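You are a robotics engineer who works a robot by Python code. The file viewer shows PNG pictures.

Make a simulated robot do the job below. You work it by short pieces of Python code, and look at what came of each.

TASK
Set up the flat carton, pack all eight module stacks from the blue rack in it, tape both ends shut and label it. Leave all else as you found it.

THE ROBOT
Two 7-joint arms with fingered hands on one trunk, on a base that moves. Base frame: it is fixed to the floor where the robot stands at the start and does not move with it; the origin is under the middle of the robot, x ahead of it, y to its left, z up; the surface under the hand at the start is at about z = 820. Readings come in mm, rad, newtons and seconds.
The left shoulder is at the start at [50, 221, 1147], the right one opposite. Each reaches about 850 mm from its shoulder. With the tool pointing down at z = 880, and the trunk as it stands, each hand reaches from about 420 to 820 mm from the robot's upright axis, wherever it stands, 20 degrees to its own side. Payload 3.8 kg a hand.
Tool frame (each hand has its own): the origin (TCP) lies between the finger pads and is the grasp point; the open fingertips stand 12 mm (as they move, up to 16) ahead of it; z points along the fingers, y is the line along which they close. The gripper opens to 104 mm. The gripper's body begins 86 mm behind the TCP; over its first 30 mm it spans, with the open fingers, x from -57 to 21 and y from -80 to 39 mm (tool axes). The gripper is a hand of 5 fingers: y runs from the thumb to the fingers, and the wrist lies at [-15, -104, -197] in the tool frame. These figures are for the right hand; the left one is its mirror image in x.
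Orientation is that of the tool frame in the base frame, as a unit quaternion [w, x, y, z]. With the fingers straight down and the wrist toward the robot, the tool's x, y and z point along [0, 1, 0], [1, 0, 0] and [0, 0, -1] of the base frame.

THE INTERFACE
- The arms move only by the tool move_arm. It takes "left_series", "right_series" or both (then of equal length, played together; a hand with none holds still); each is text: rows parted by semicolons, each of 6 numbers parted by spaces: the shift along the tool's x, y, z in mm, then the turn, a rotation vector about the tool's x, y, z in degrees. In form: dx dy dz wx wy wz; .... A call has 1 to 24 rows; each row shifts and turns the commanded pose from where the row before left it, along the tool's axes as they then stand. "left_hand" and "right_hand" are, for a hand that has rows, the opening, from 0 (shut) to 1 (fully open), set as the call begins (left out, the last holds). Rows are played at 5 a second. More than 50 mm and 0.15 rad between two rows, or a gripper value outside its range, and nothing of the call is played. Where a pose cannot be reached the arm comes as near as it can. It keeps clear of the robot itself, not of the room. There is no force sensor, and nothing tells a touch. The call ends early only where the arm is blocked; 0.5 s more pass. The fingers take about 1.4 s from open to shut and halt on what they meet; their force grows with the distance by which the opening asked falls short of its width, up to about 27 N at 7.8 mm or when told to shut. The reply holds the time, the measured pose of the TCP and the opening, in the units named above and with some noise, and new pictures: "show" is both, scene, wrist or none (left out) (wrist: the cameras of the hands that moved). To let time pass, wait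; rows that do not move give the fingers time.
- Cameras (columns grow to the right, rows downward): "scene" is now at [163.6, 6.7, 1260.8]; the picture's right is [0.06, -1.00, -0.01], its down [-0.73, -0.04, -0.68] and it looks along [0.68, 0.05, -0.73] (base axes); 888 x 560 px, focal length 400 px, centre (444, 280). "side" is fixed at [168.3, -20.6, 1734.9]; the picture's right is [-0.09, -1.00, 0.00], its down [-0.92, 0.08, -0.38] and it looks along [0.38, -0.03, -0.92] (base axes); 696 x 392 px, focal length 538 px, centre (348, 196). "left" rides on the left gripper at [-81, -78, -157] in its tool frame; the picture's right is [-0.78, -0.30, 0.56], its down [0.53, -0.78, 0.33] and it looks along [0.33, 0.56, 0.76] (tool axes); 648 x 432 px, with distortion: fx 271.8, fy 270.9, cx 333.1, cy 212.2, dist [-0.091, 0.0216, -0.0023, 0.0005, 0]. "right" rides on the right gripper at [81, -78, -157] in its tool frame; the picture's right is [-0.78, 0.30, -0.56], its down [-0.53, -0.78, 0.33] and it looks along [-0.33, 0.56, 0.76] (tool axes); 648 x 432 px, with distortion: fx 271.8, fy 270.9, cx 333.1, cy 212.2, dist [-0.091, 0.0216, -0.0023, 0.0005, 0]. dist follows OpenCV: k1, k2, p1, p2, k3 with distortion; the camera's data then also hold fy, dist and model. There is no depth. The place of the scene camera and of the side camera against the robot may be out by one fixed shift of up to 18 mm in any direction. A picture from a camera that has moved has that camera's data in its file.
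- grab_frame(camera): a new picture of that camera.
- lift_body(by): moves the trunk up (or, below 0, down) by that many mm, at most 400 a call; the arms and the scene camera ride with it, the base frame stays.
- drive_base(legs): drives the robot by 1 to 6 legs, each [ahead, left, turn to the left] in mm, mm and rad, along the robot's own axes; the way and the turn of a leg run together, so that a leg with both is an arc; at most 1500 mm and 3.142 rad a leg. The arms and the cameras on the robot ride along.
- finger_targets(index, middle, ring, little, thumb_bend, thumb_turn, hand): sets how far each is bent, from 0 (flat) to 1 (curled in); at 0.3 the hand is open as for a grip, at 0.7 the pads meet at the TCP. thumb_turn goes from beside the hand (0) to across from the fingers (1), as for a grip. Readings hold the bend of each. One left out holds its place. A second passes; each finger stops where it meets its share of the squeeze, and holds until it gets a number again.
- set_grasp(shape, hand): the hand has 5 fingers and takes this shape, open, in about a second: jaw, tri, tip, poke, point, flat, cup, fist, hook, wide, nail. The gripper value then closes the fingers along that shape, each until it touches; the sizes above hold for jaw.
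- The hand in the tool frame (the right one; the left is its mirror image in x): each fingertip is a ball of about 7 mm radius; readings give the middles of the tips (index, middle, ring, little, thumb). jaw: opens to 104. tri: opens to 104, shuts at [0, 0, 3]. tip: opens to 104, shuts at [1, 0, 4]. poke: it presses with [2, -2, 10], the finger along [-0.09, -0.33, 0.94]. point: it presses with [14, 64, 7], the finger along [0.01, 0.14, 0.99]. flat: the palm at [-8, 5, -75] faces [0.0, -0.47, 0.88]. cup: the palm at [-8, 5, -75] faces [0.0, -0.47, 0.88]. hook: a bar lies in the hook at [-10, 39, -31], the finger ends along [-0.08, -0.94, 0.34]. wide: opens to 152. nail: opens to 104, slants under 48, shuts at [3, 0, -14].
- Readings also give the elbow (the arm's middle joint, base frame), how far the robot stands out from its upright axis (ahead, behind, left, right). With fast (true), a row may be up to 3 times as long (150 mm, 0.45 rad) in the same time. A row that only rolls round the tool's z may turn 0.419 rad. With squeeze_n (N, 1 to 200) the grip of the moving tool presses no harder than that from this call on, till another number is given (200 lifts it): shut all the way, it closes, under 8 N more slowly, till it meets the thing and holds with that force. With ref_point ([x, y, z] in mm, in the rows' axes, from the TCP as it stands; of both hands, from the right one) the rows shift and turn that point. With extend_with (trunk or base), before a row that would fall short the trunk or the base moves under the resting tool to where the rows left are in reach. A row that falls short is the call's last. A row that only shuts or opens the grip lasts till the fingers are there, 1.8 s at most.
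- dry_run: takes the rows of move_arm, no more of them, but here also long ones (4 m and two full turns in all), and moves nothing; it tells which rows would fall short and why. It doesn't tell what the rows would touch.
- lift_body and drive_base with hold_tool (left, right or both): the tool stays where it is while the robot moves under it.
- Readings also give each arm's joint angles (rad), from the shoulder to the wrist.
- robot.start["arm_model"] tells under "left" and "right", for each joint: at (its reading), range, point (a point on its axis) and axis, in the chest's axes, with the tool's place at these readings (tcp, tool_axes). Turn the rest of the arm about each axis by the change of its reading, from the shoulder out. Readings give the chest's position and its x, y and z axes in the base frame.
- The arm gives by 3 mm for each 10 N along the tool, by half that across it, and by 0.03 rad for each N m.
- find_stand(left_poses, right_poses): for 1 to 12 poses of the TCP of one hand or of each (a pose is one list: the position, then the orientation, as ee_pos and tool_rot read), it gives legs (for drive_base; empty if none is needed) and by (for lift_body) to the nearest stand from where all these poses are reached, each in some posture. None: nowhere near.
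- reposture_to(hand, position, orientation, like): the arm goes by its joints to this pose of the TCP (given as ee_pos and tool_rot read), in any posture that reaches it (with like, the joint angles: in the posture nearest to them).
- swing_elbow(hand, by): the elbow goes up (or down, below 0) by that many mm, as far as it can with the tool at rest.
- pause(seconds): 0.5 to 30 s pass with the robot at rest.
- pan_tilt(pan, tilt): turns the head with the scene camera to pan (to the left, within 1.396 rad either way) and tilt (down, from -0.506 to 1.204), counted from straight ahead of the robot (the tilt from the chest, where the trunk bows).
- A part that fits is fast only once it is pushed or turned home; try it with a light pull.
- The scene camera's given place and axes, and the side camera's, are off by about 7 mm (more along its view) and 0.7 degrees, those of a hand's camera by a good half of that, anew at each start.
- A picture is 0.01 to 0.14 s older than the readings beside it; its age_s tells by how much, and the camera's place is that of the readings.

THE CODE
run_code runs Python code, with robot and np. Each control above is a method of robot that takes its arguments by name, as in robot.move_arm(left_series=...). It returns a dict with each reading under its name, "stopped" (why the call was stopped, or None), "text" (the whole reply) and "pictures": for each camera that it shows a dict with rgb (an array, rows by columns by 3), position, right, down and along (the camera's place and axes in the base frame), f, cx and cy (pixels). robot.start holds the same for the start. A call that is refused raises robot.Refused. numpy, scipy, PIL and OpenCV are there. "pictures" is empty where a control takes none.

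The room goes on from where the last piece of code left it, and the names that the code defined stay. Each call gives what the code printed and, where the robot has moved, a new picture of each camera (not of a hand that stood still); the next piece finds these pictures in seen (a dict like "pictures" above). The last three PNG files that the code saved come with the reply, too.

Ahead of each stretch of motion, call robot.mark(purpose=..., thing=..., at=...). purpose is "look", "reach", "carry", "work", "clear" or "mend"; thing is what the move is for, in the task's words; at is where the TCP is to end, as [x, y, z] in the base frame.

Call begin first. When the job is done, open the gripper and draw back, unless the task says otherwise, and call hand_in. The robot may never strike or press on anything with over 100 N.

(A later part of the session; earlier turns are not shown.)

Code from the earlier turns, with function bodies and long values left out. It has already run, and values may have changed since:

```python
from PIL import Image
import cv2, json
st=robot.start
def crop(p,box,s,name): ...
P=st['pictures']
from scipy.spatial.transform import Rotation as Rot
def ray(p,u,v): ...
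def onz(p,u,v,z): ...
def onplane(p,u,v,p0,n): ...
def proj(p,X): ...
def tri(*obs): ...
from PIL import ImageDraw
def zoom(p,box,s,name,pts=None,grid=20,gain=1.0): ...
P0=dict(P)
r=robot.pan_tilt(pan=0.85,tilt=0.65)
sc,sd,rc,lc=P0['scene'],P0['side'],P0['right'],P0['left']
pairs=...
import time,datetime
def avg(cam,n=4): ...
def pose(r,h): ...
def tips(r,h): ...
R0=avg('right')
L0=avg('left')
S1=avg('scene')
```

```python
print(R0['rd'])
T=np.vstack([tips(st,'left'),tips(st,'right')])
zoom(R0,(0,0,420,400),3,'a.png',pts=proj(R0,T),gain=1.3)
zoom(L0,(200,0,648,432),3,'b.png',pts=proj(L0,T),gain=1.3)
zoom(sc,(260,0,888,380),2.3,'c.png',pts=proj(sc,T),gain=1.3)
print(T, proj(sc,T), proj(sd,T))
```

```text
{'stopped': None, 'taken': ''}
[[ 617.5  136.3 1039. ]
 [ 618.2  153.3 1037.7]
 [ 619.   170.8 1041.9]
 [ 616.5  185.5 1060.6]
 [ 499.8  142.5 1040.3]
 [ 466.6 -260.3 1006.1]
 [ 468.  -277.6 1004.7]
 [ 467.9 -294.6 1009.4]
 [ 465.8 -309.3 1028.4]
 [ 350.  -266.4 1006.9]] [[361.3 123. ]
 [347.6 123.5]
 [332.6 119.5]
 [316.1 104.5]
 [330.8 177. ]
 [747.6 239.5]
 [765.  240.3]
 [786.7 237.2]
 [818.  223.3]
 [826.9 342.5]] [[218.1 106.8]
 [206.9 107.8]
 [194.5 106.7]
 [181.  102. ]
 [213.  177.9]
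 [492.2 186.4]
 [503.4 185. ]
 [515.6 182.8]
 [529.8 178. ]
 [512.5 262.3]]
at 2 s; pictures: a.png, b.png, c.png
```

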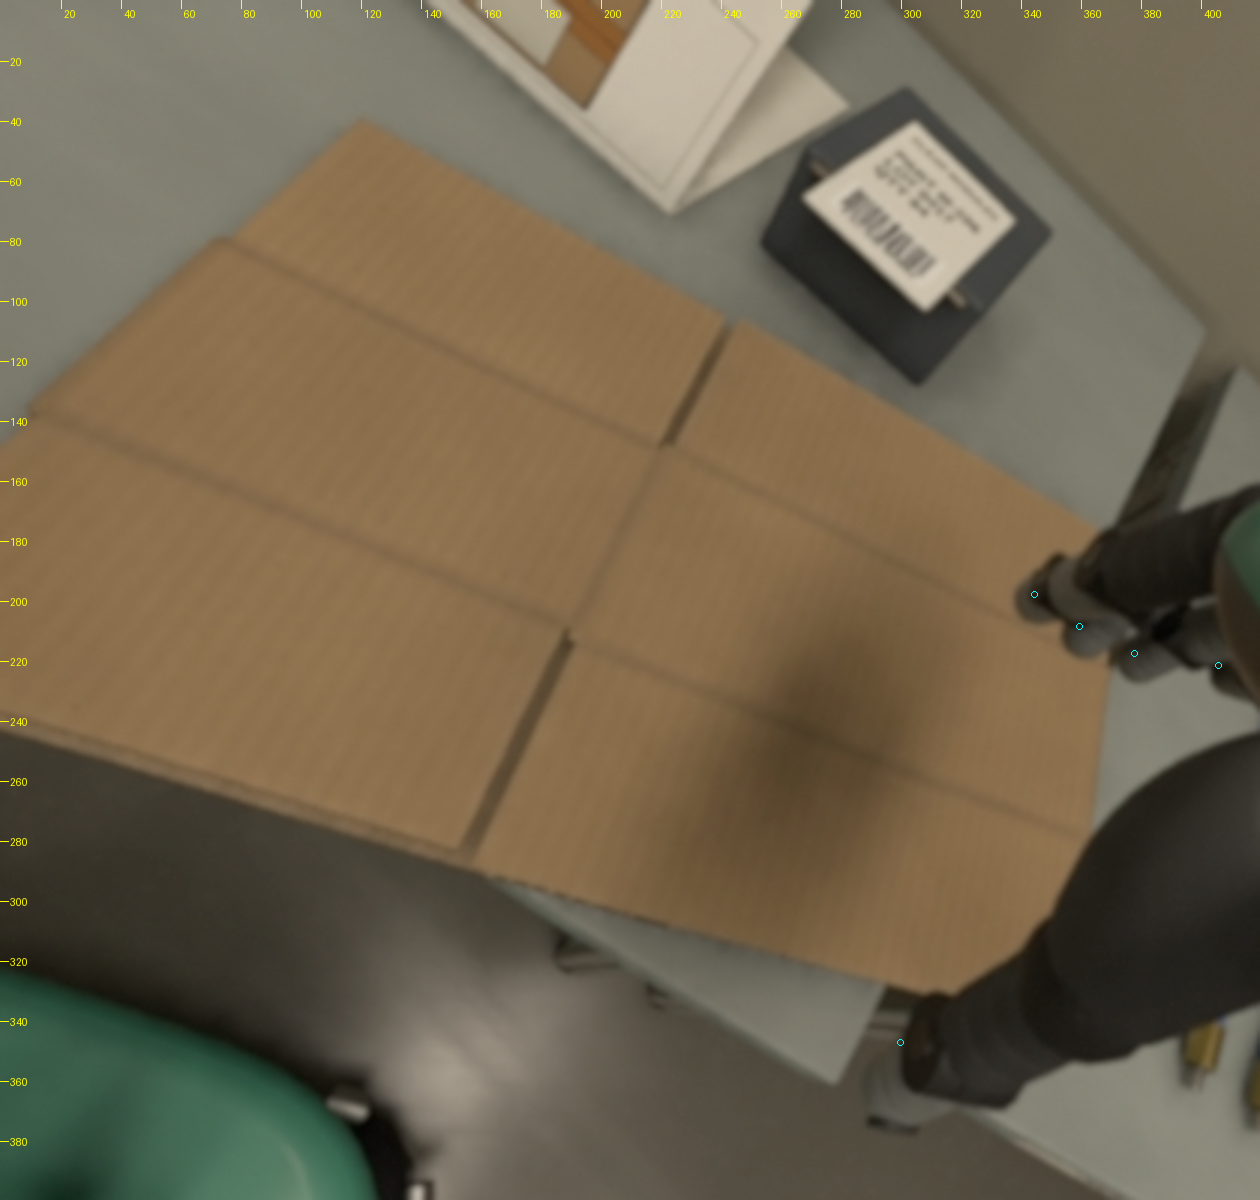

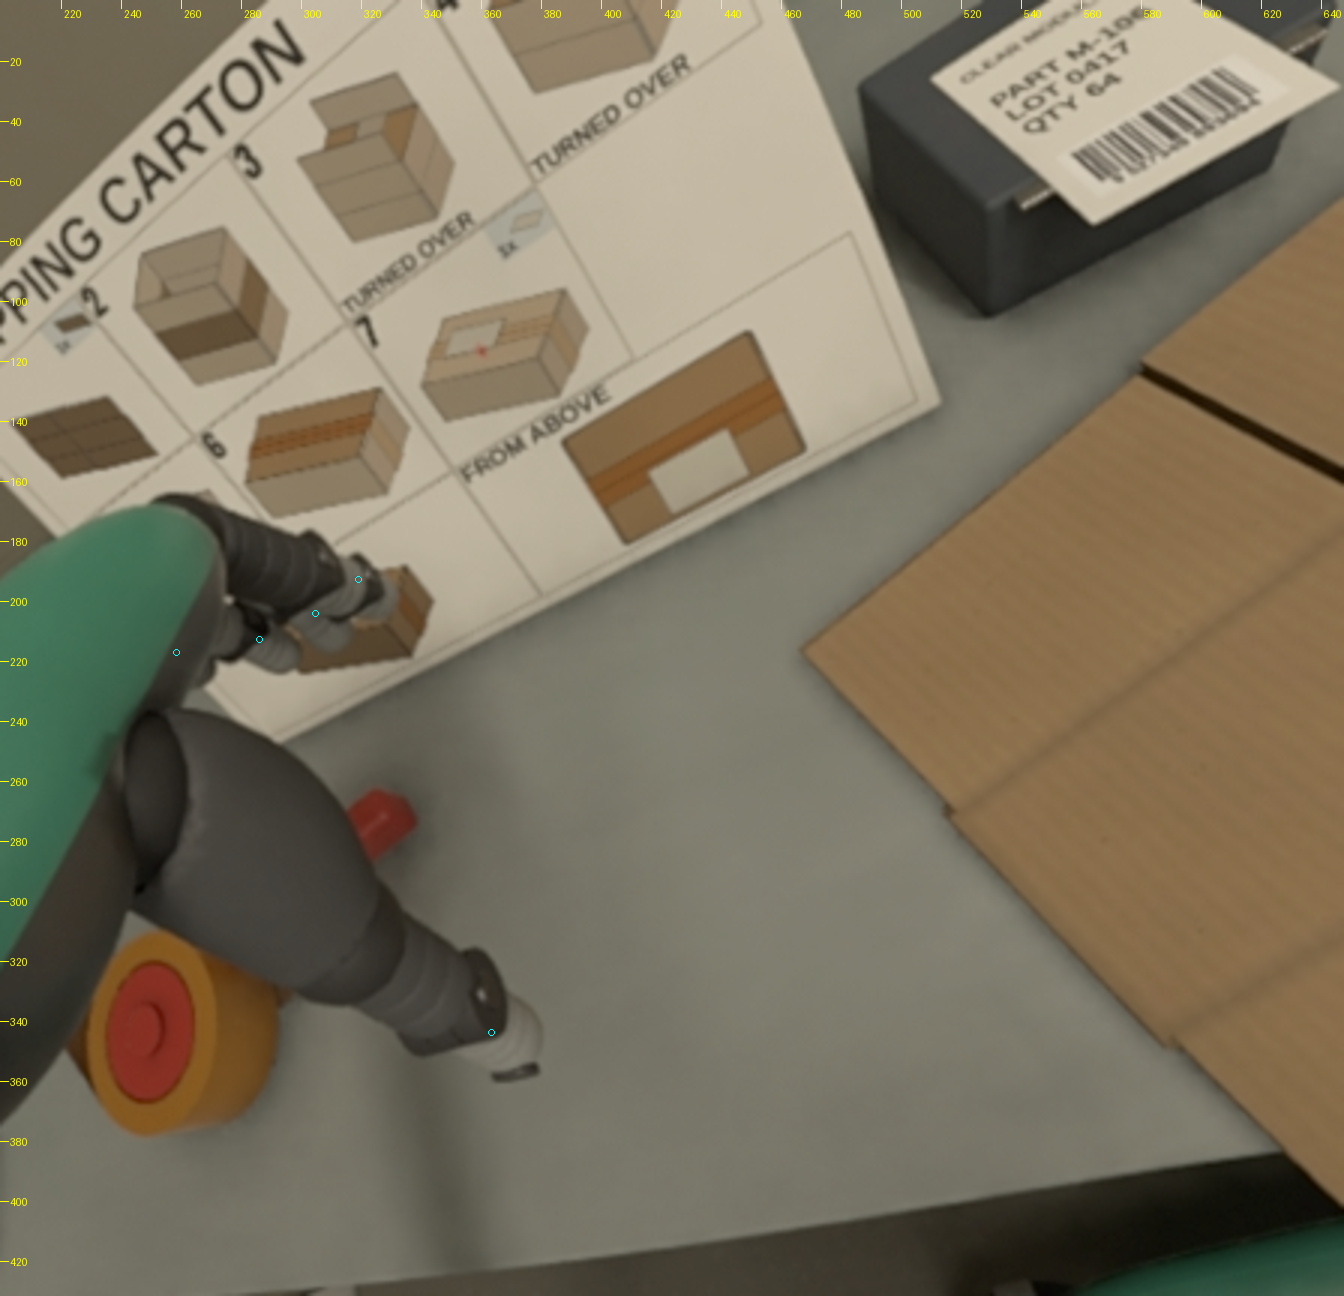

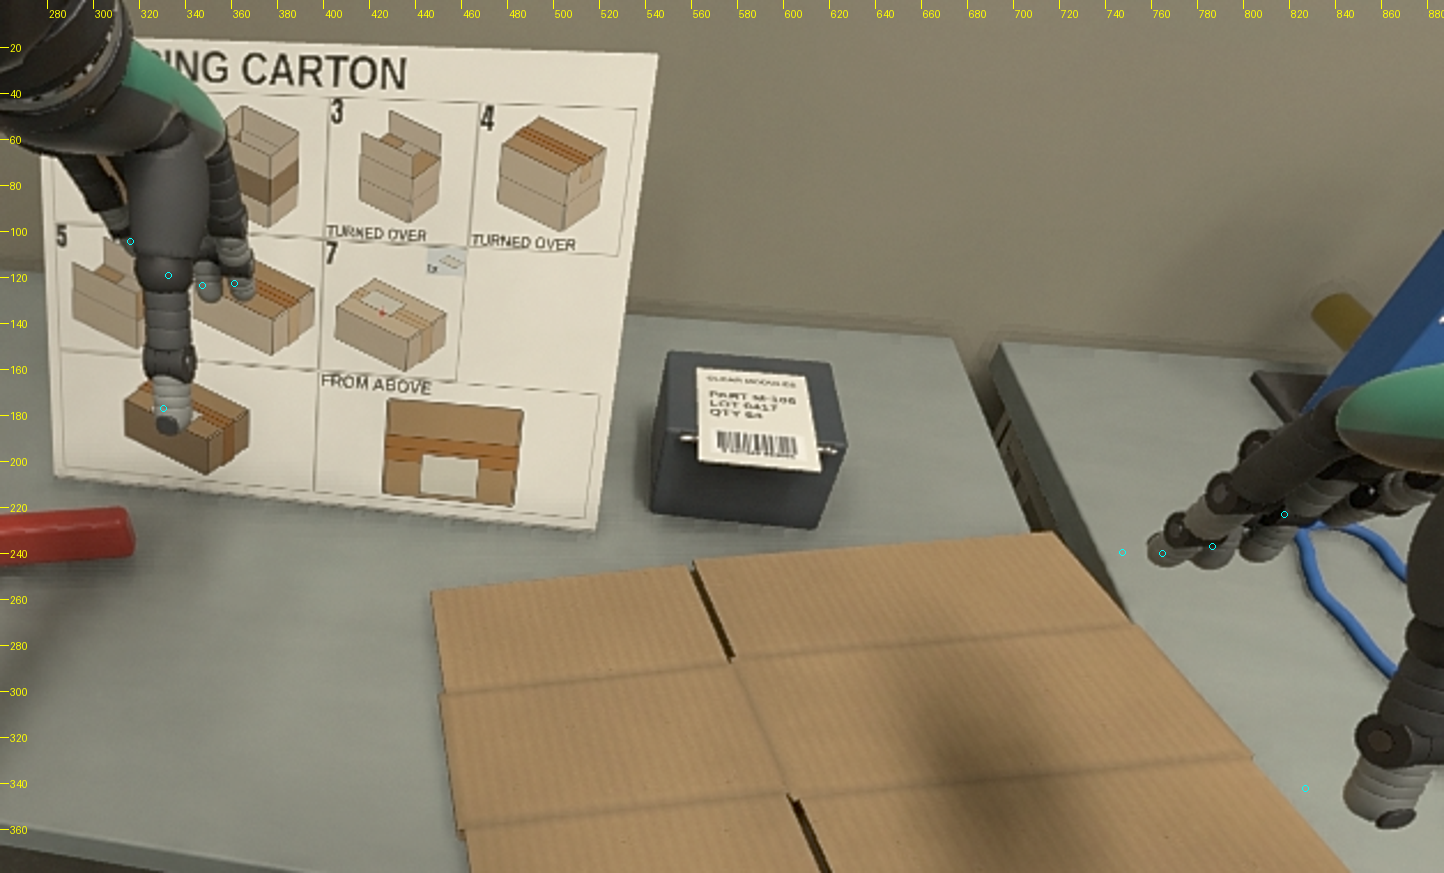

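```python
def montage(items,name,h=9,s=9,cols=8):
    # items: (label,pic,u,v)
    n=len(items); W=(2*h+1)*s; rows=(n+cols-1)//cols
    M=Image.new('RGB',(cols*(W+4),rows*(W+4)))
    for i,(lab,p,u,v) in enumerate(items):
        A=np.array([[s,0,W/2-.5-s*u],[0,s,W/2-.5-s*v]],float)
        g=np.clip(255*(p['rgb']/255.)**(1/1.4),0,255).astype(np.uint8)
        im=Image.fromarray(cv2.warpAffine(g,A,(W,W),flags=cv2.INTER_CUBIC))
        d=ImageDraw.Draw(im); c=W/2-.5
        d.line([c-5,c,c+5,c],fill=(0,255,255)); d.line([c,c-5,c,c+5],fill=(0,255,255)); d.text((2,2),lab,fill=(255,255,0)); d.text((2,W-12),'%.1f %.1f'%(u,v),fill=(255,255,0))
        M.paste(im,((i%cols)*(W+4),(i//cols)*(W+4)))
    M.save(name)
def subpix(p,u,v,w=3):
    g=cv2.cvtColor(p['rgb'],cv2.COLOR_RGB2GRAY)
    c=cv2.cornerSubPix(g,np.array([[[u,v]]],np.float32),(w,w),(-1,-1),(3,40,0.01))[0,0]
    return (float(c[0]),float(c[1])) if np.hypot(c[0]-u,c[1]-v)<2 else (u,v)
PIC={'sc':sc,'sd':sd,'R0':R0,'L0':L0,'S1':S1}
KIND={'sc':'scene','sd':'side','R0':'right','L0':'left','S1':'scene'}
F={'signBR':{'sc':(518.7,229.7),'sd':(358.3,126),'R0':(222.5,71),'L0':(513,134)},
'signBL':{'sc':(282.7,206.7),'L0':(290,246.5),'S1':(632,224)},
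'labTL':{'sc':(563,159.5),'sd':(391.5,58),'R0':(304,40.5),'L0':(510,26)},
'labTR':{'sc':(609,161),'sd':(433,59),'R0':(338,73.5)},
'labBL':{'sc':(563,199),'sd':(390.5,109.5),'R0':(267,66),'L0':(564,74)},
'labBR':{'sc':(616,203.5),'sd':(433,111),'R0':(308,103),'L0':(646,28)},
'faTL':{'sc':(428,173),'sd':(274.5,87),'L0':(387,146),'S1':(840,252)},
'faTR':{'sc':(486.5,177.5),'sd':(327,88.5),'L0':(449.5,109.5)},
'faBR':{'sc':(483,219),'sd':(326.5,120.5),'L0':(468,149),'R0':(194.5,36.5)},
'faBL':{'sc':(426,215),'sd':(276,119.5),'L0':(408,181),'S1':(807,292)},
'cFL':{'sc':(447,257),'sd':(300.7,162.5),'R0':(120.5,39),'L0':(466.5,216),'S1':(818,361)},
'cFR':{'sc':(717.5,231),'sd':(519,112.3)},
'cNL':{'sc':(472,432),'sd':(333,305.5)},
'cslot':{'sc':(561,243.5),'sd':(393,140),'R0':(245.5,106),'L0':(579.5,120)},
'tabNR':{'sc':(793,446),'sd':(528,286),'R0':(277.5,360.5)},
'tabFR':{'sc':(673.5,146.5),'R0':(401,111)},
'tab2FL':{'sc':(694.5,149),'R0':(412,121.5)},
'rackNR':{'sc':(4,294.5),'S1':(412.3,213.5)},
'tabFL':{'sc':(120,108),'S1':(525,98)},
}
items=[]
for k,d in F.items():
    for c in d:
        d[c]=subpix(PIC[c],*d[c]); items.append((k+' '+c,PIC[c],)+d[c])
montage(items,'a.png')
zoom(sd,(170,80,290,200),8,'b.png',gain=1.5,grid=10)
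zoom(sd,(480,150,560,280),8,'c.png',gain=1.5,grid=10)
```

```text
at 2 s; pictures: a.png, b.png, c.png
```

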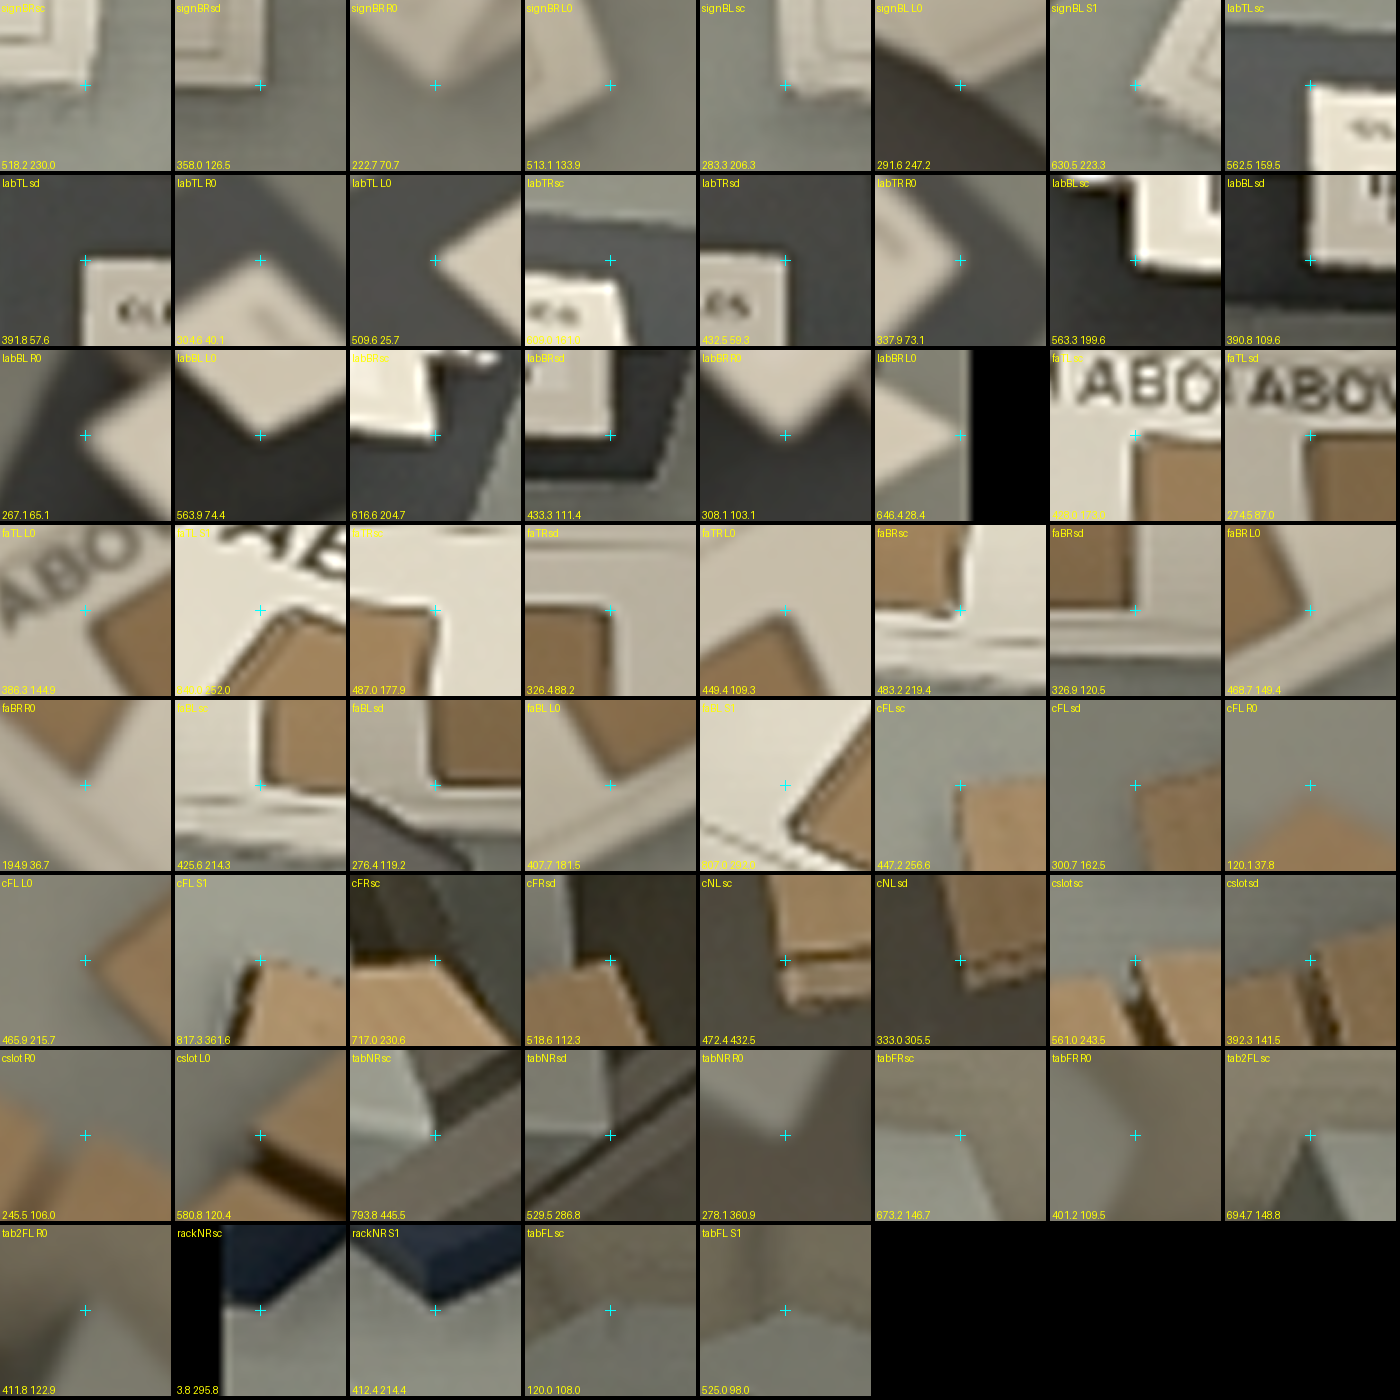

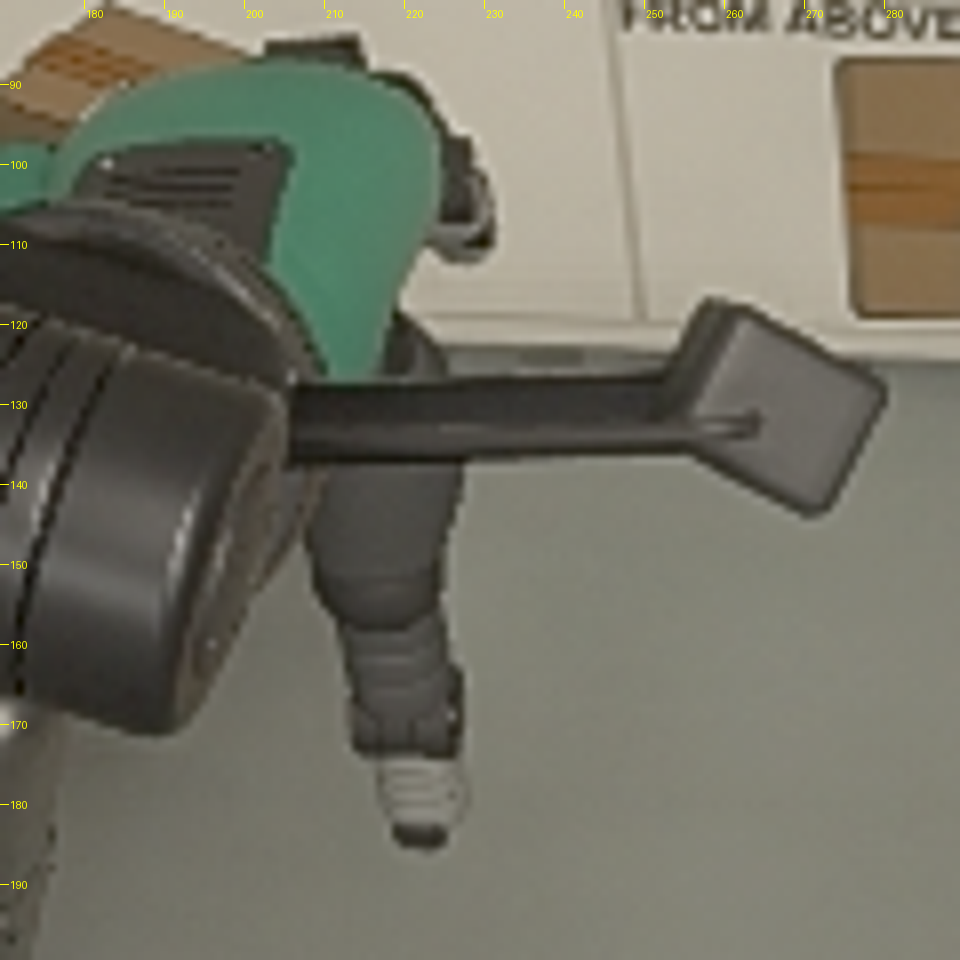

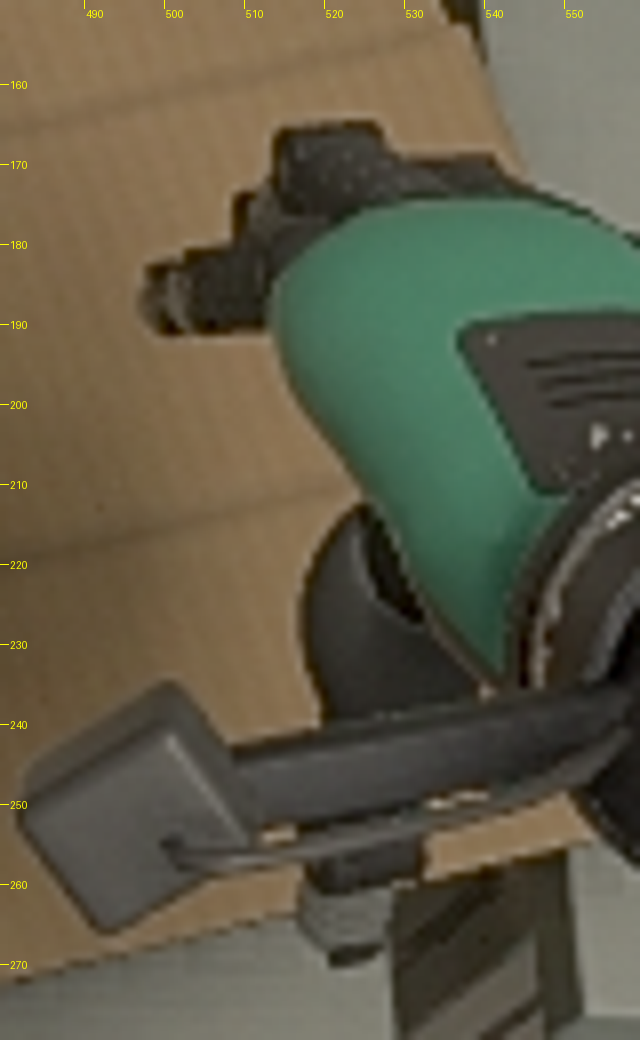

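```python
from scipy.optimize import least_squares
F['labTR']['sc']=(609.7,163.3); F['faTL']['S1']=(843,251.5); F['faBL']['S1']=(807.3,297); F['cslot']['R0']=(245.7,106.3); F['cslot']['sd']=(393,140); F['cslot']['L0']=(579.7,119.7)
del F['signBL']['L0']; F['cFL']['R0']=(120.3,38.7);F['cFL']['L0']=(466.3,216)
CAL={k:np.zeros(6) for k in('scene','side','left','right')}; CAL['shift']=np.zeros(3)
def fix(p,kind,cal=None):
    cal=cal or CAL
    c=cal[kind]; M=np.stack([p['right'],p['down'],p['along']],1)
    U,_,Vt=np.linalg.svd(M); M=U@Vt
    q=dict(p); M2=M@Rot.from_rotvec(np.radians(c[3:])).as_matrix()
    q['position']=np.array(p['position'])+M@c[:3]+(cal['shift'] if kind in('scene','side') else 0)
    q['right'],q['down'],q['along']=M2.T
    return q
TL,TR=tips(st,'left'),tips(st,'right')
KN=[('sc',TL[0],(365,124)),('sc',TL[1],(350.5,125.5)),('sc',TL[4],(334,179)),('sc',TR[0],(766,238.5)),('sc',TR[1],(786,239.5)),('sc',TR[2],(807,236)),('sc',TR[4],(858,343)),
('sd',TL[0],(227,108)),('sd',TL[4],(222.3,178.5)),('sd',TR[0],(501.5,186.5)),('sd',TR[4],(522.5,263)),
('R0',TR[0],(345,199.5)),('R0',TR[1],(360.5,211.5)),('R0',TR[2],(379,219)),('L0',TL[0],(324,199)),('L0',TL[1],(309.5,209.5)),('L0',TL[2],(292,216.5)),
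('S1',TL[4],(756,223)),('S1',TL[0],(777.5,149.5)),('S1',TL[2],(761,145))]
ONTAB=['tabNR','tabFR','tab2FL','rackNR','tabFL']
def BA(F,KN,ONTAB,verbose=True):
    keys=list(F); X0=[]
    for k in keys:
        obs=[(fix(PIC[c],KIND[c]),)+uv for c,uv in F[k].items()]
        X0.append(onz(*obs[0],820) if k in ONTAB else tri(*obs)[0])
    ks=('scene','side','left','right')
    def unpack(x):
        cal={k:x[6*i:6*i+6] for i,k in enumerate(ks)}; cal['shift']=x[24:27]; return cal,x[27],x[28:].reshape(-1,3)
    def res(x,lab=None):
        cal,zt,X=unpack(x); Q={c:fix(PIC[c],KIND[c],cal) for c in PIC}; r=[]
        for k,Xk in zip(keys,X):
            for c,uv in F[k].items():
                e=(proj(Q[c],Xk)[0]-uv); r+=list(e/0.5)
                if lab is not None: lab.append((k,c,e))
            if k in ONTAB: r.append((Xk[2]-zt)/0.7)
        for c,Xk,uv in KN:
            e=proj(Q[c],Xk)[0]-uv; dist=np.linalg.norm(Xk-Q[c]['position']); r+=list(e/(1.7*Q[c]['f']/dist))
            if lab is not None: lab.append(('tip',c,e))
        for k in ks:
            m=1 if k in('scene','side') else .6
            r+=list(cal[k][:3]/(np.array([4,4,6])*m))+list(cal[k][3:]/(.45*m))
        r+=list(cal['shift']/9); r.append((zt-820)/3)
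        return np.array(r)
    x0=np.concatenate([CAL[k] for k in ks]+[CAL['shift'],[820],np.ravel(X0)])
    s=least_squares(res,x0,loss='soft_l1',f_scale=2)
    cal,zt,X=unpack(s.x); lab=[]; res(s.x,lab)
    if verbose:
        print({k:np.round(v,2).tolist() for k,v in cal.items()},zt)
        print([(a,b,e.round(1).tolist()) for a,b,e in lab if np.abs(e).max()>1.2])
    return cal,zt,dict(zip(keys,X))
cal,zt,XF=BA(F,KN,ONTAB); CAL.update(cal)
for k,v in XF.items(): print(k,v)
```

```text
{'scene': [5.75, 1.82, 3.75, 0.6, -0.19, 0.64], 'side': [-0.38, 1.42, -5.53, -0.05, -0.0, -0.05], 'left': [-2.63, -2.86, -6.76, 0.11, 0.19, -0.02], 'right': [-1.17, -2.01, 9.58, 0.04, 0.19, 0.49], 'shift': [7.21, 11.7, -6.44]} 818.7294881517553
[('tip', 'sc', [-1.6, -0.2]), ('tip', 'sc', [-1.4, -0.9]), ('tip', 'sc', [-0.6, 1.9]), ('tip', 'L0', [-2.2, -1.7]), ('tip', 'L0', [-2.0, -1.5]), ('tip', 'L0', [-2.5, -0.1]), ('tip', 'S1', [-5.8, 2.6]), ('tip', 'S1', [29.4, 23.9]), ('tip', 'S1', [6.1, 15.6])]
signBR [688.3 -72.3 827. ]
signBL [739.7 340.5 828.3]
labTL [ 790.  -144.3  897.7]
labTR [ 779.3 -219.6  898.3]
labBL [ 677.7 -129.6  896.6]
labBR [ 668.3 -205.3  896.1]
faTL [746.5  77.8 895.3]
faTR [733.8 -17.1 895.7]
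faBR [700.7 -13.6 837.2]
faBL [710.8  82.2 838.9]
cFL [619.6  41.8 827.9]
cFR [ 687.9 -383.2  835.4]
cNL [350.5   0.8 822. ]
cslot [ 648.9 -134.2  834.7]
tabNR [ 354.7 -337.2  818.6]
tabFR [ 987.1 -418.9  818.8]
tab2FL [ 977.3 -460.9  818.7]
rackNR [521.7 690.7 818.8]
tabFL [1161.   922.9  818.7]
at 2 s; pictures: none, as the robot has not moved
```

```python
KN=[k for k in KN if k[0]!='S1']
cal,zt,XF=BA(F,KN,ONTAB); CAL.update(cal)
for k,v in XF.items(): print(k,v)
Q={c:fix(PIC[c],KIND[c]) for c in PIC}
for k,v in pairs.items():
    obs=[(Q[c],)+q for c,q in zip(('sc','sd','R0','L0'),v) if q]
    print(k,tri(*obs))
print('rack top corners',[onz(Q['S1'],u,v,831) for u,v in [(412,208),(351.5,162.5),(559,141)]],'bottom',[onz(Q['S1'],u,v,819) for u,v in [(412.4,214),(352,167),(558.5,146.5)]])
zoom(S1,(700,100,888,260),6,'a.png',pts=proj(Q['S1'],TL),gain=1.3)
zoom(S1,(480,170,680,290),6.5,'b.png',gain=1.3)
zoom(S1,(345,130,475,220),10,'c.png',gain=1.3,grid=10)
```

```text
{'scene': [5.48, 0.64, 5.93, 0.42, -0.13, 0.66], 'side': [0.92, 1.07, -5.0, -0.01, -0.05, -0.04], 'left': [-3.23, -2.7, -6.46, 0.11, 0.08, -0.04], 'right': [-0.77, -2.14, 9.13, -0.01, 0.13, 0.5], 'shift': [5.02, 13.2, -3.39]} 818.2084582589141
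[('tip', 'sc', [-1.3, -0.2]), ('tip', 'sc', [-1.0, 2.4]), ('tip', 'L0', [-1.0, -2.0]), ('tip', 'L0', [-0.8, -1.7]), ('tip', 'L0', [-1.3, -0.3])]
signBR [690.1 -71.6 825.2]
signBL [745.8 345.6 823.4]
labTL [ 792.4 -144.1  896.2]
labTR [ 781.6 -219.8  896.8]
labBL [ 679.3 -129.2  895.3]
labBR [ 670.1 -205.4  894.6]
faTL [748.3  79.5 894.2]
faTR [735.8 -16.1 894.3]
faBR [702.4 -12.6 835.7]
faBL [712.5  83.9 837.6]
cFL [620.9  43.2 826.5]
cFR [ 689.2 -384.1  834.2]
cNL [350.1   2.  821.5]
cslot [ 650.5 -133.9  832.9]
tabNR [ 354.2 -337.6  818.1]
tabFR [ 986.6 -418.7  818.3]
tab2FL [ 976.9 -460.7  818.1]
rackNR [521.7 693.7 818.3]
tabFL [1157.9  921.7  818.1]
FL (array([620.1,  42. , 826.5]), [1.2, 1.6, 1.1, 2.2])
FR (array([ 690. , -385.5,  832.8]), [0.5, 0.5])
NL (array([349.8,   2.4, 823.6]), [0.1, 0.1])
slotF (array([ 648.8, -133.2,  832.5]), [1.6, 2.3, 3.8])
creaseFmid (array([ 562.9, -144.4,  828.5]), [0.3, 0.7, 0.6])
creaseNmid (array([ 464.4, -158.4,  829.1]), [0.8, 1.1, 1.3])
slotN (array([ 374.2, -176.4,  828.1]), [1.3, 0.4, 1.5])
crFL (array([533.1,  32.2, 823.3]), [1.5, 1.3, 1.7, 1.5])
crNL (array([436.2,  17.8, 825.1]), [1.9, 2.3, 2.3, 2.5])
crFR (array([ 601.5, -402.9,  832. ]), [0.0, 0.0])
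rack top corners [array([524.9, 694.8, 831. ]), array([562.3, 990.8, 831. ]), array([939.6, 639.7, 831. ])] bottom [array([521.7, 692.7, 819. ]), array([560.7, 992. , 819. ]), array([936.2, 637.6, 819. ])]
at 2 s; pictures: a.png, b.png, c.png
```

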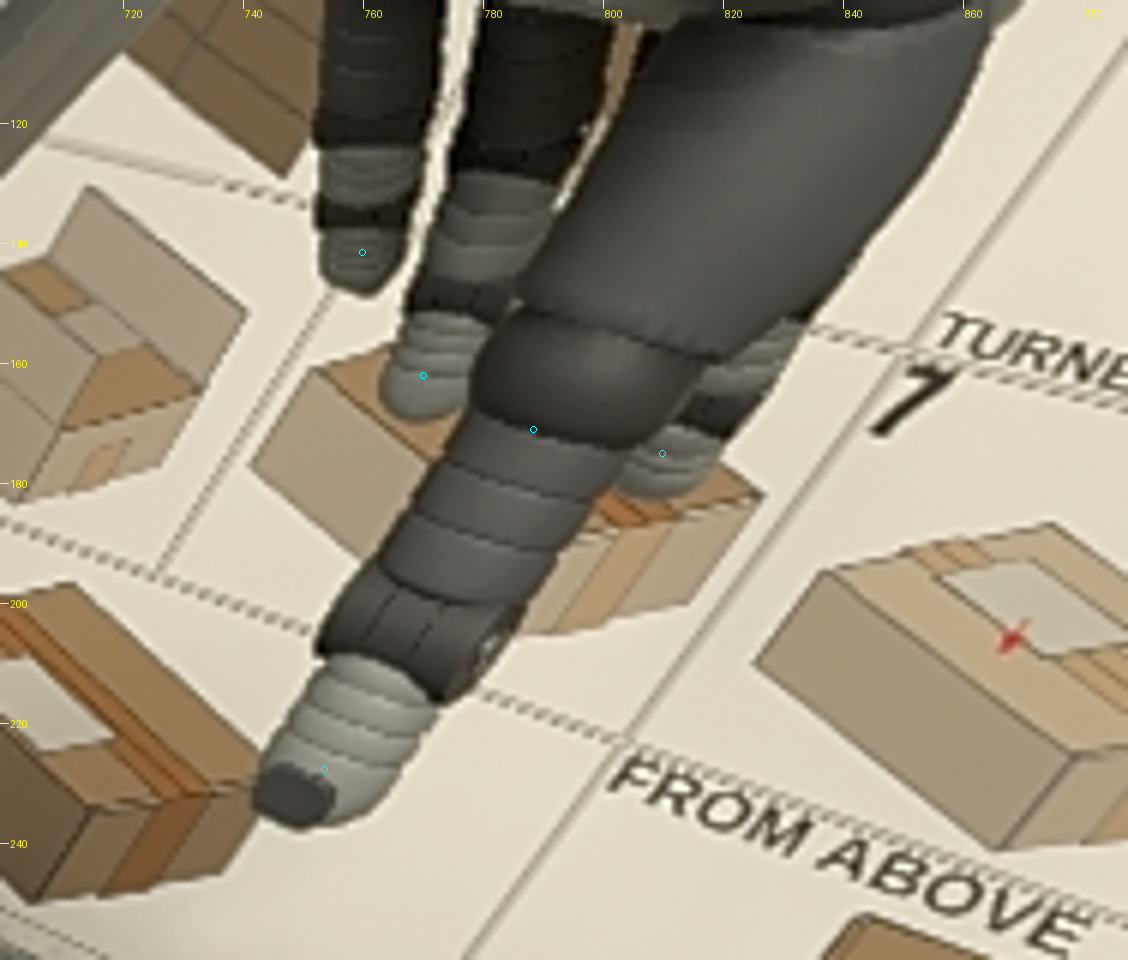

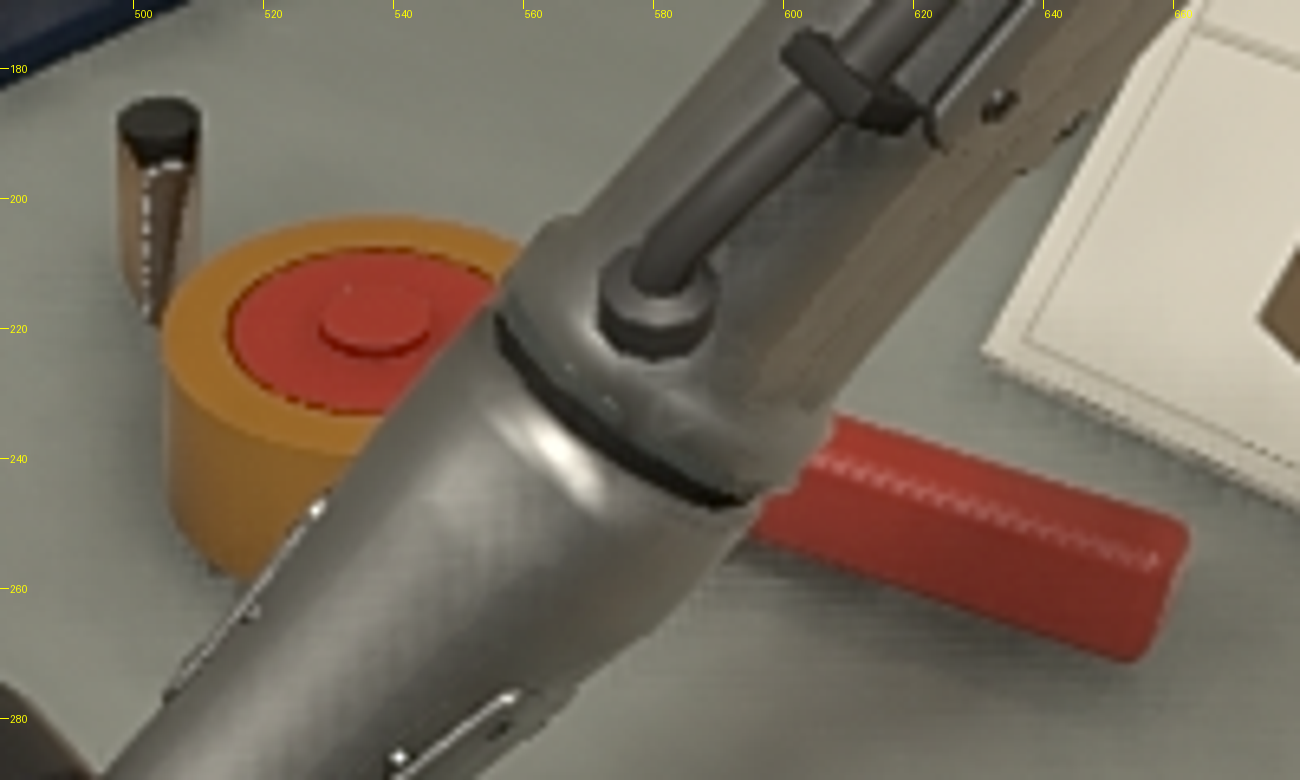

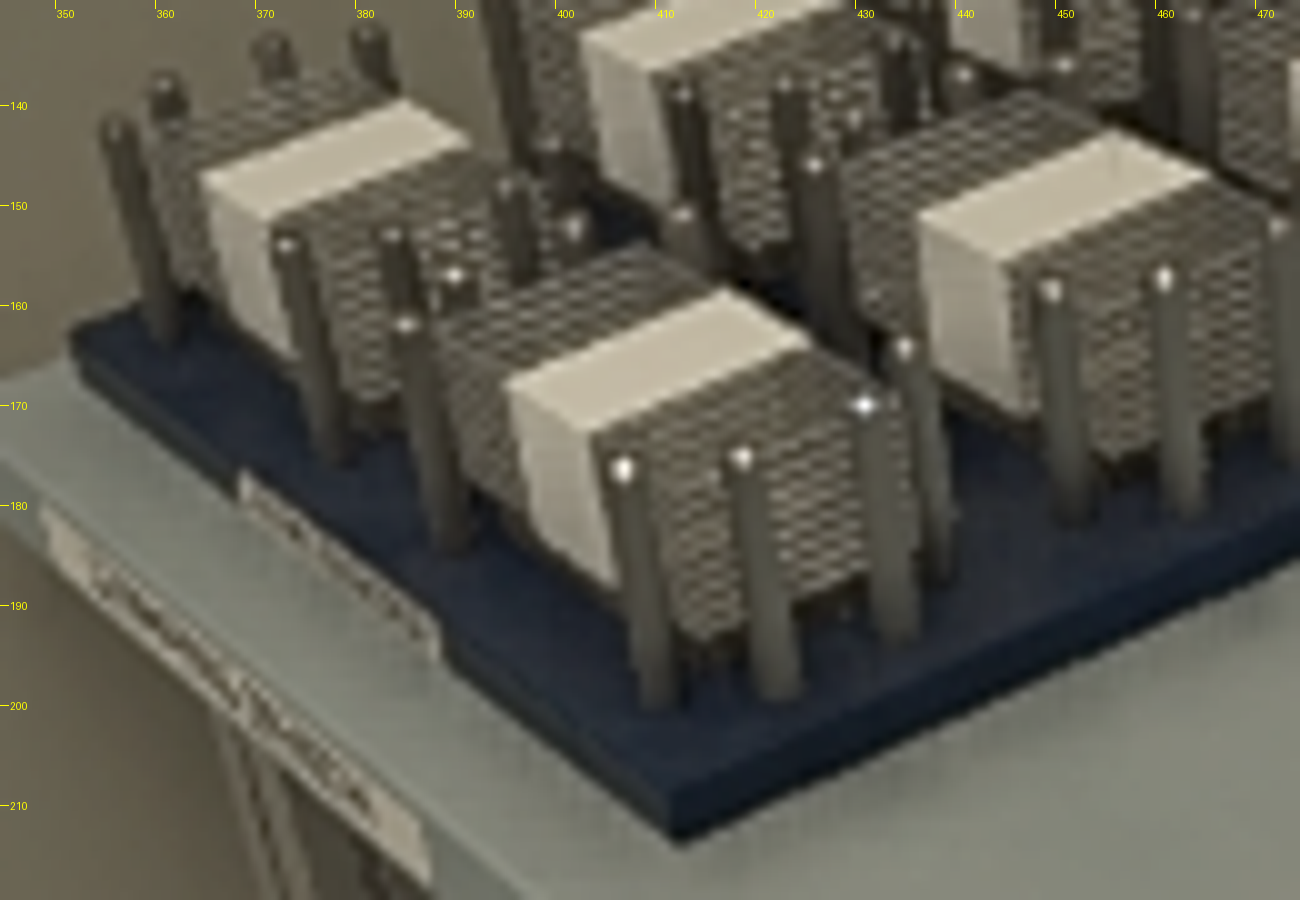

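```python
KN+= [('S1',TL[4],(754,227)),('S1',TL[0],(809.5,175)),('S1',TL[2],(769.5,162)),('S1',TL[3],(759.5,141.5))]
cal,zt,XF=BA(F,KN,ONTAB,False); CAL.update(cal); Q={c:fix(PIC[c],KIND[c]) for c in PIC}
q=Q['S1']
for zb in (835,839):
    b=onz(q,415,194,zb); b2=onz(q,435.5,184,zb); 
    ex=np.array([np.cos(-.1276),np.sin(-.1276),0]); ey=np.array([-ex[1],ex[0],0])
    print(zb,b,b2,[onplane(q,u,v,b,ex) for u,v in[(395.3,168),(403,172.5),(397.5,182),(387.5,163)]])
for z in (878,882,886): print(z,[onz(q,u,v,z) for u,v in[(395.3,168),(417,158),(425.3,163.5),(403,172.5),(409,154),(412.5,178.5)]])
print('roller top',tri((Q['sd'],15.3,164.3),(q,504,187.8)),'hub',tri((Q['sd'],76,181.3),(q,537.3,218.5)))
print('handle end top',tri((Q['sc'],313,221),(q,662,250),(Q['L0'],326,263.5)))
print('handle front top far/near',tri((Q['sc'],230.5,226),(Q['sd'],112.5,160.5)),tri((Q['sc'],229,233),(Q['sd'],114.5,168.5)))
print('plate',tri((Q['sc'],243,266.5),(Q['sd'],131,191.5)))
print('blade top',tri((Q['sd'],22.3,175),(q,501.7,195.5)),tri((Q['sd'],26.3,170.3),(q,507.3,194.3)))
print('base',[onz(Q['R0'],u,v,z) for u,v,z in [(100,360,300),(124,410,300),(124,410,500),(124,410,700)]])
AM=st['arm_model']
def rodr(a,t):
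    K=np.array([[0,-a[2],a[1]],[a[2],0,-a[0]],[-a[1],a[0],0]]); return np.eye(3)+np.sin(t)*K+(1-np.cos(t))*K@K
AMN={h:dict(at=np.array(AM[h]['at']),rg=np.array(AM[h]['range']),pt=np.array(AM[h]['point']),ax=np.array([np.array(a)/np.linalg.norm(a) for a in AM[h]['axis']]),tcp=np.array(AM[h]['tcp']),R=Rot.from_matrix(np.array(AM[h]['tool_axes']).T).as_matrix()) for h in('left','right')}
def chest(r): return np.array(r['chest position'],float),Rot.from_matrix(np.array(r['chest axes']).T).as_matrix()
def fk(h,qj,ch):
    m=AMN[h]; R=ch[1].copy(); t=ch[0].copy(); pts=[];axs=[]
    for i in range(7):
        pts.append(R@m['pt'][i]+t); axs.append(R@m['ax'][i])
        Ri=rodr(m['ax'][i],qj[i]-m['at'][i]); t=t+R@(m['pt'][i]-Ri@m['pt'][i]); R=R@Ri
    return R@m['tcp']+t,R@m['R'],np.array(pts),np.array(axs)
def ik(h,p,R,ch,q0,it=60,margin=0.04):
    m=AMN[h]; lo,hi=m['rg'][:,0]+margin,m['rg'][:,1]-margin; qj=np.clip(np.array(q0,float),lo,hi); mid=(lo+hi)/2; sp=(hi-lo)/2
    for k in range(it):
        pp,RR,pts,axs=fk(h,qj,ch)
        e=np.concatenate([(p-pp)/200,Rot.from_matrix(R@RR.T).as_rotvec()])
        if np.linalg.norm(e)<2e-3 and k>2: break
        J=np.vstack([np.cross(axs,pp-pts).T/200,axs.T]); n=np.linalg.norm(e)
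        if n>.4: e=e*.4/n
        g=-0.05*((qj-mid)/sp)**5
        free=np.ones(7)
        for _ in range(3):
            Jf=J*free; Ji=Jf.T@np.linalg.inv(Jf@Jf.T+2e-3*np.eye(6)); dq=Ji@e+(np.eye(7)-Ji@Jf)@(g*free)*(k<it-15)
            bad=((qj+dq<lo)&(qj<=lo+1e-6))|((qj+dq>hi)&(qj>=hi-1e-6))
            if not (bad&(free>0)).any(): break
            free[bad]=0
        qj=np.clip(qj+dq*free,lo,hi)
    pp,RR,pts,axs=fk(h,qj,ch)
    return qj,np.linalg.norm(p-pp),np.degrees(Rot.from_matrix(R@RR.T).magnitude()),pts
for h in('left','right'): print(fk(h,st[h+'_joint angles'],chest(st))[:3])
```

```text
835 [560.4 727.7 835. ] [615.3 723.8 835. ] [array([569.6, 799.4, 869.7]), array([565.2, 765.2, 871.4]), array([570.1, 803.7, 834.1]), array([574.2, 835.5, 869.3])]
839 [556.4 721.7 839. ] [610.8 717.9 839. ] [array([565.5, 792.8, 873.4]), array([561.2, 758.9, 875. ]), array([566.1, 797. , 838.1]), array([570.1, 828.5, 872.9])]
878 [array([560.5, 784.5, 878. ]), array([618.8, 781.8, 878. ]), array([612.5, 745.5, 878. ]), array([558. , 753.8, 878. ]), array([620.9, 813.4, 878. ]), array([553.8, 716.3, 878. ])]
882 [array([556.1, 777.3, 882. ]), array([613.8, 774.6, 882. ]), array([607.5, 738.7, 882. ]), array([553.6, 746.9, 882. ]), array([615.9, 805.9, 882. ]), array([549.5, 709.7, 882. ])]
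886 [array([551.8, 770. , 886. ]), array([608.8, 767.4, 886. ]), array([602.6, 731.9, 886. ]), array([549.2, 740. , 886. ]), array([610.9, 798.3, 886. ]), array([545.1, 703.2, 886. ])]
roller top (array([635.8, 543. , 877.9]), [0.2, 0.2]) hub (array([592.7, 431.9, 879.1]), [0.2, 0.2])
handle end top (array([651.5, 251.9, 866.8]), [0.7, 1.4, 1.9])
handle front top far/near (array([634.3, 376.8, 867.4]), [0.0, 0.0]) (array([617.9, 372.1, 867.3]), [0.1, 0.1])
plate (array([590.9, 357.1, 823.2]), [0.3, 0.3])
blade top (array([613.7, 528.3, 877.4]), [0.6, 0.6]) (array([622. , 522.2, 878. ]), [0.6, 0.6])
base [array([ 233.5, -142. ,  300. ]), array([ 157.9, -245.8,  300. ]), array([ 199.6, -232. ,  500. ]), array([ 241.3, -218.2,  700. ])]
(array([ 557.3,  143.9, 1041.6]), array([[-0.,  1.,  0.],
       [ 1.,  0.,  0.],
       [ 0.,  0., -1.]]), array([[  49.9,  153.1, 1146.4],
       [  49.9,  222.1, 1146.4],
       [ 114.6,  239.4, 1090. ],
       [ 285.6,  270.7,  978.3],
       [ 357.2,  236.9, 1053.1],
       [ 452.8,  158.8, 1238.9],
       [ 486. ,  158.8, 1195. ]]))
(array([ 408.2, -266.1, 1008.2]), array([[ 0.,  1., -0.],
       [ 1., -0.,  0.],
       [ 0., -0., -1.]]), array([[  49.9, -151.1, 1146.4],
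       [  49.9, -220.1, 1146.4],
       [  43.5, -302.6, 1175.3],
       [  57.7, -495.7, 1247.1],
       [ 150.9, -439.5, 1240.4],
       [ 304. , -281.2, 1205.7],
       [ 337.1, -281.2, 1161.7]]))
at 2 s; pictures: none, as the robot has not moved
```

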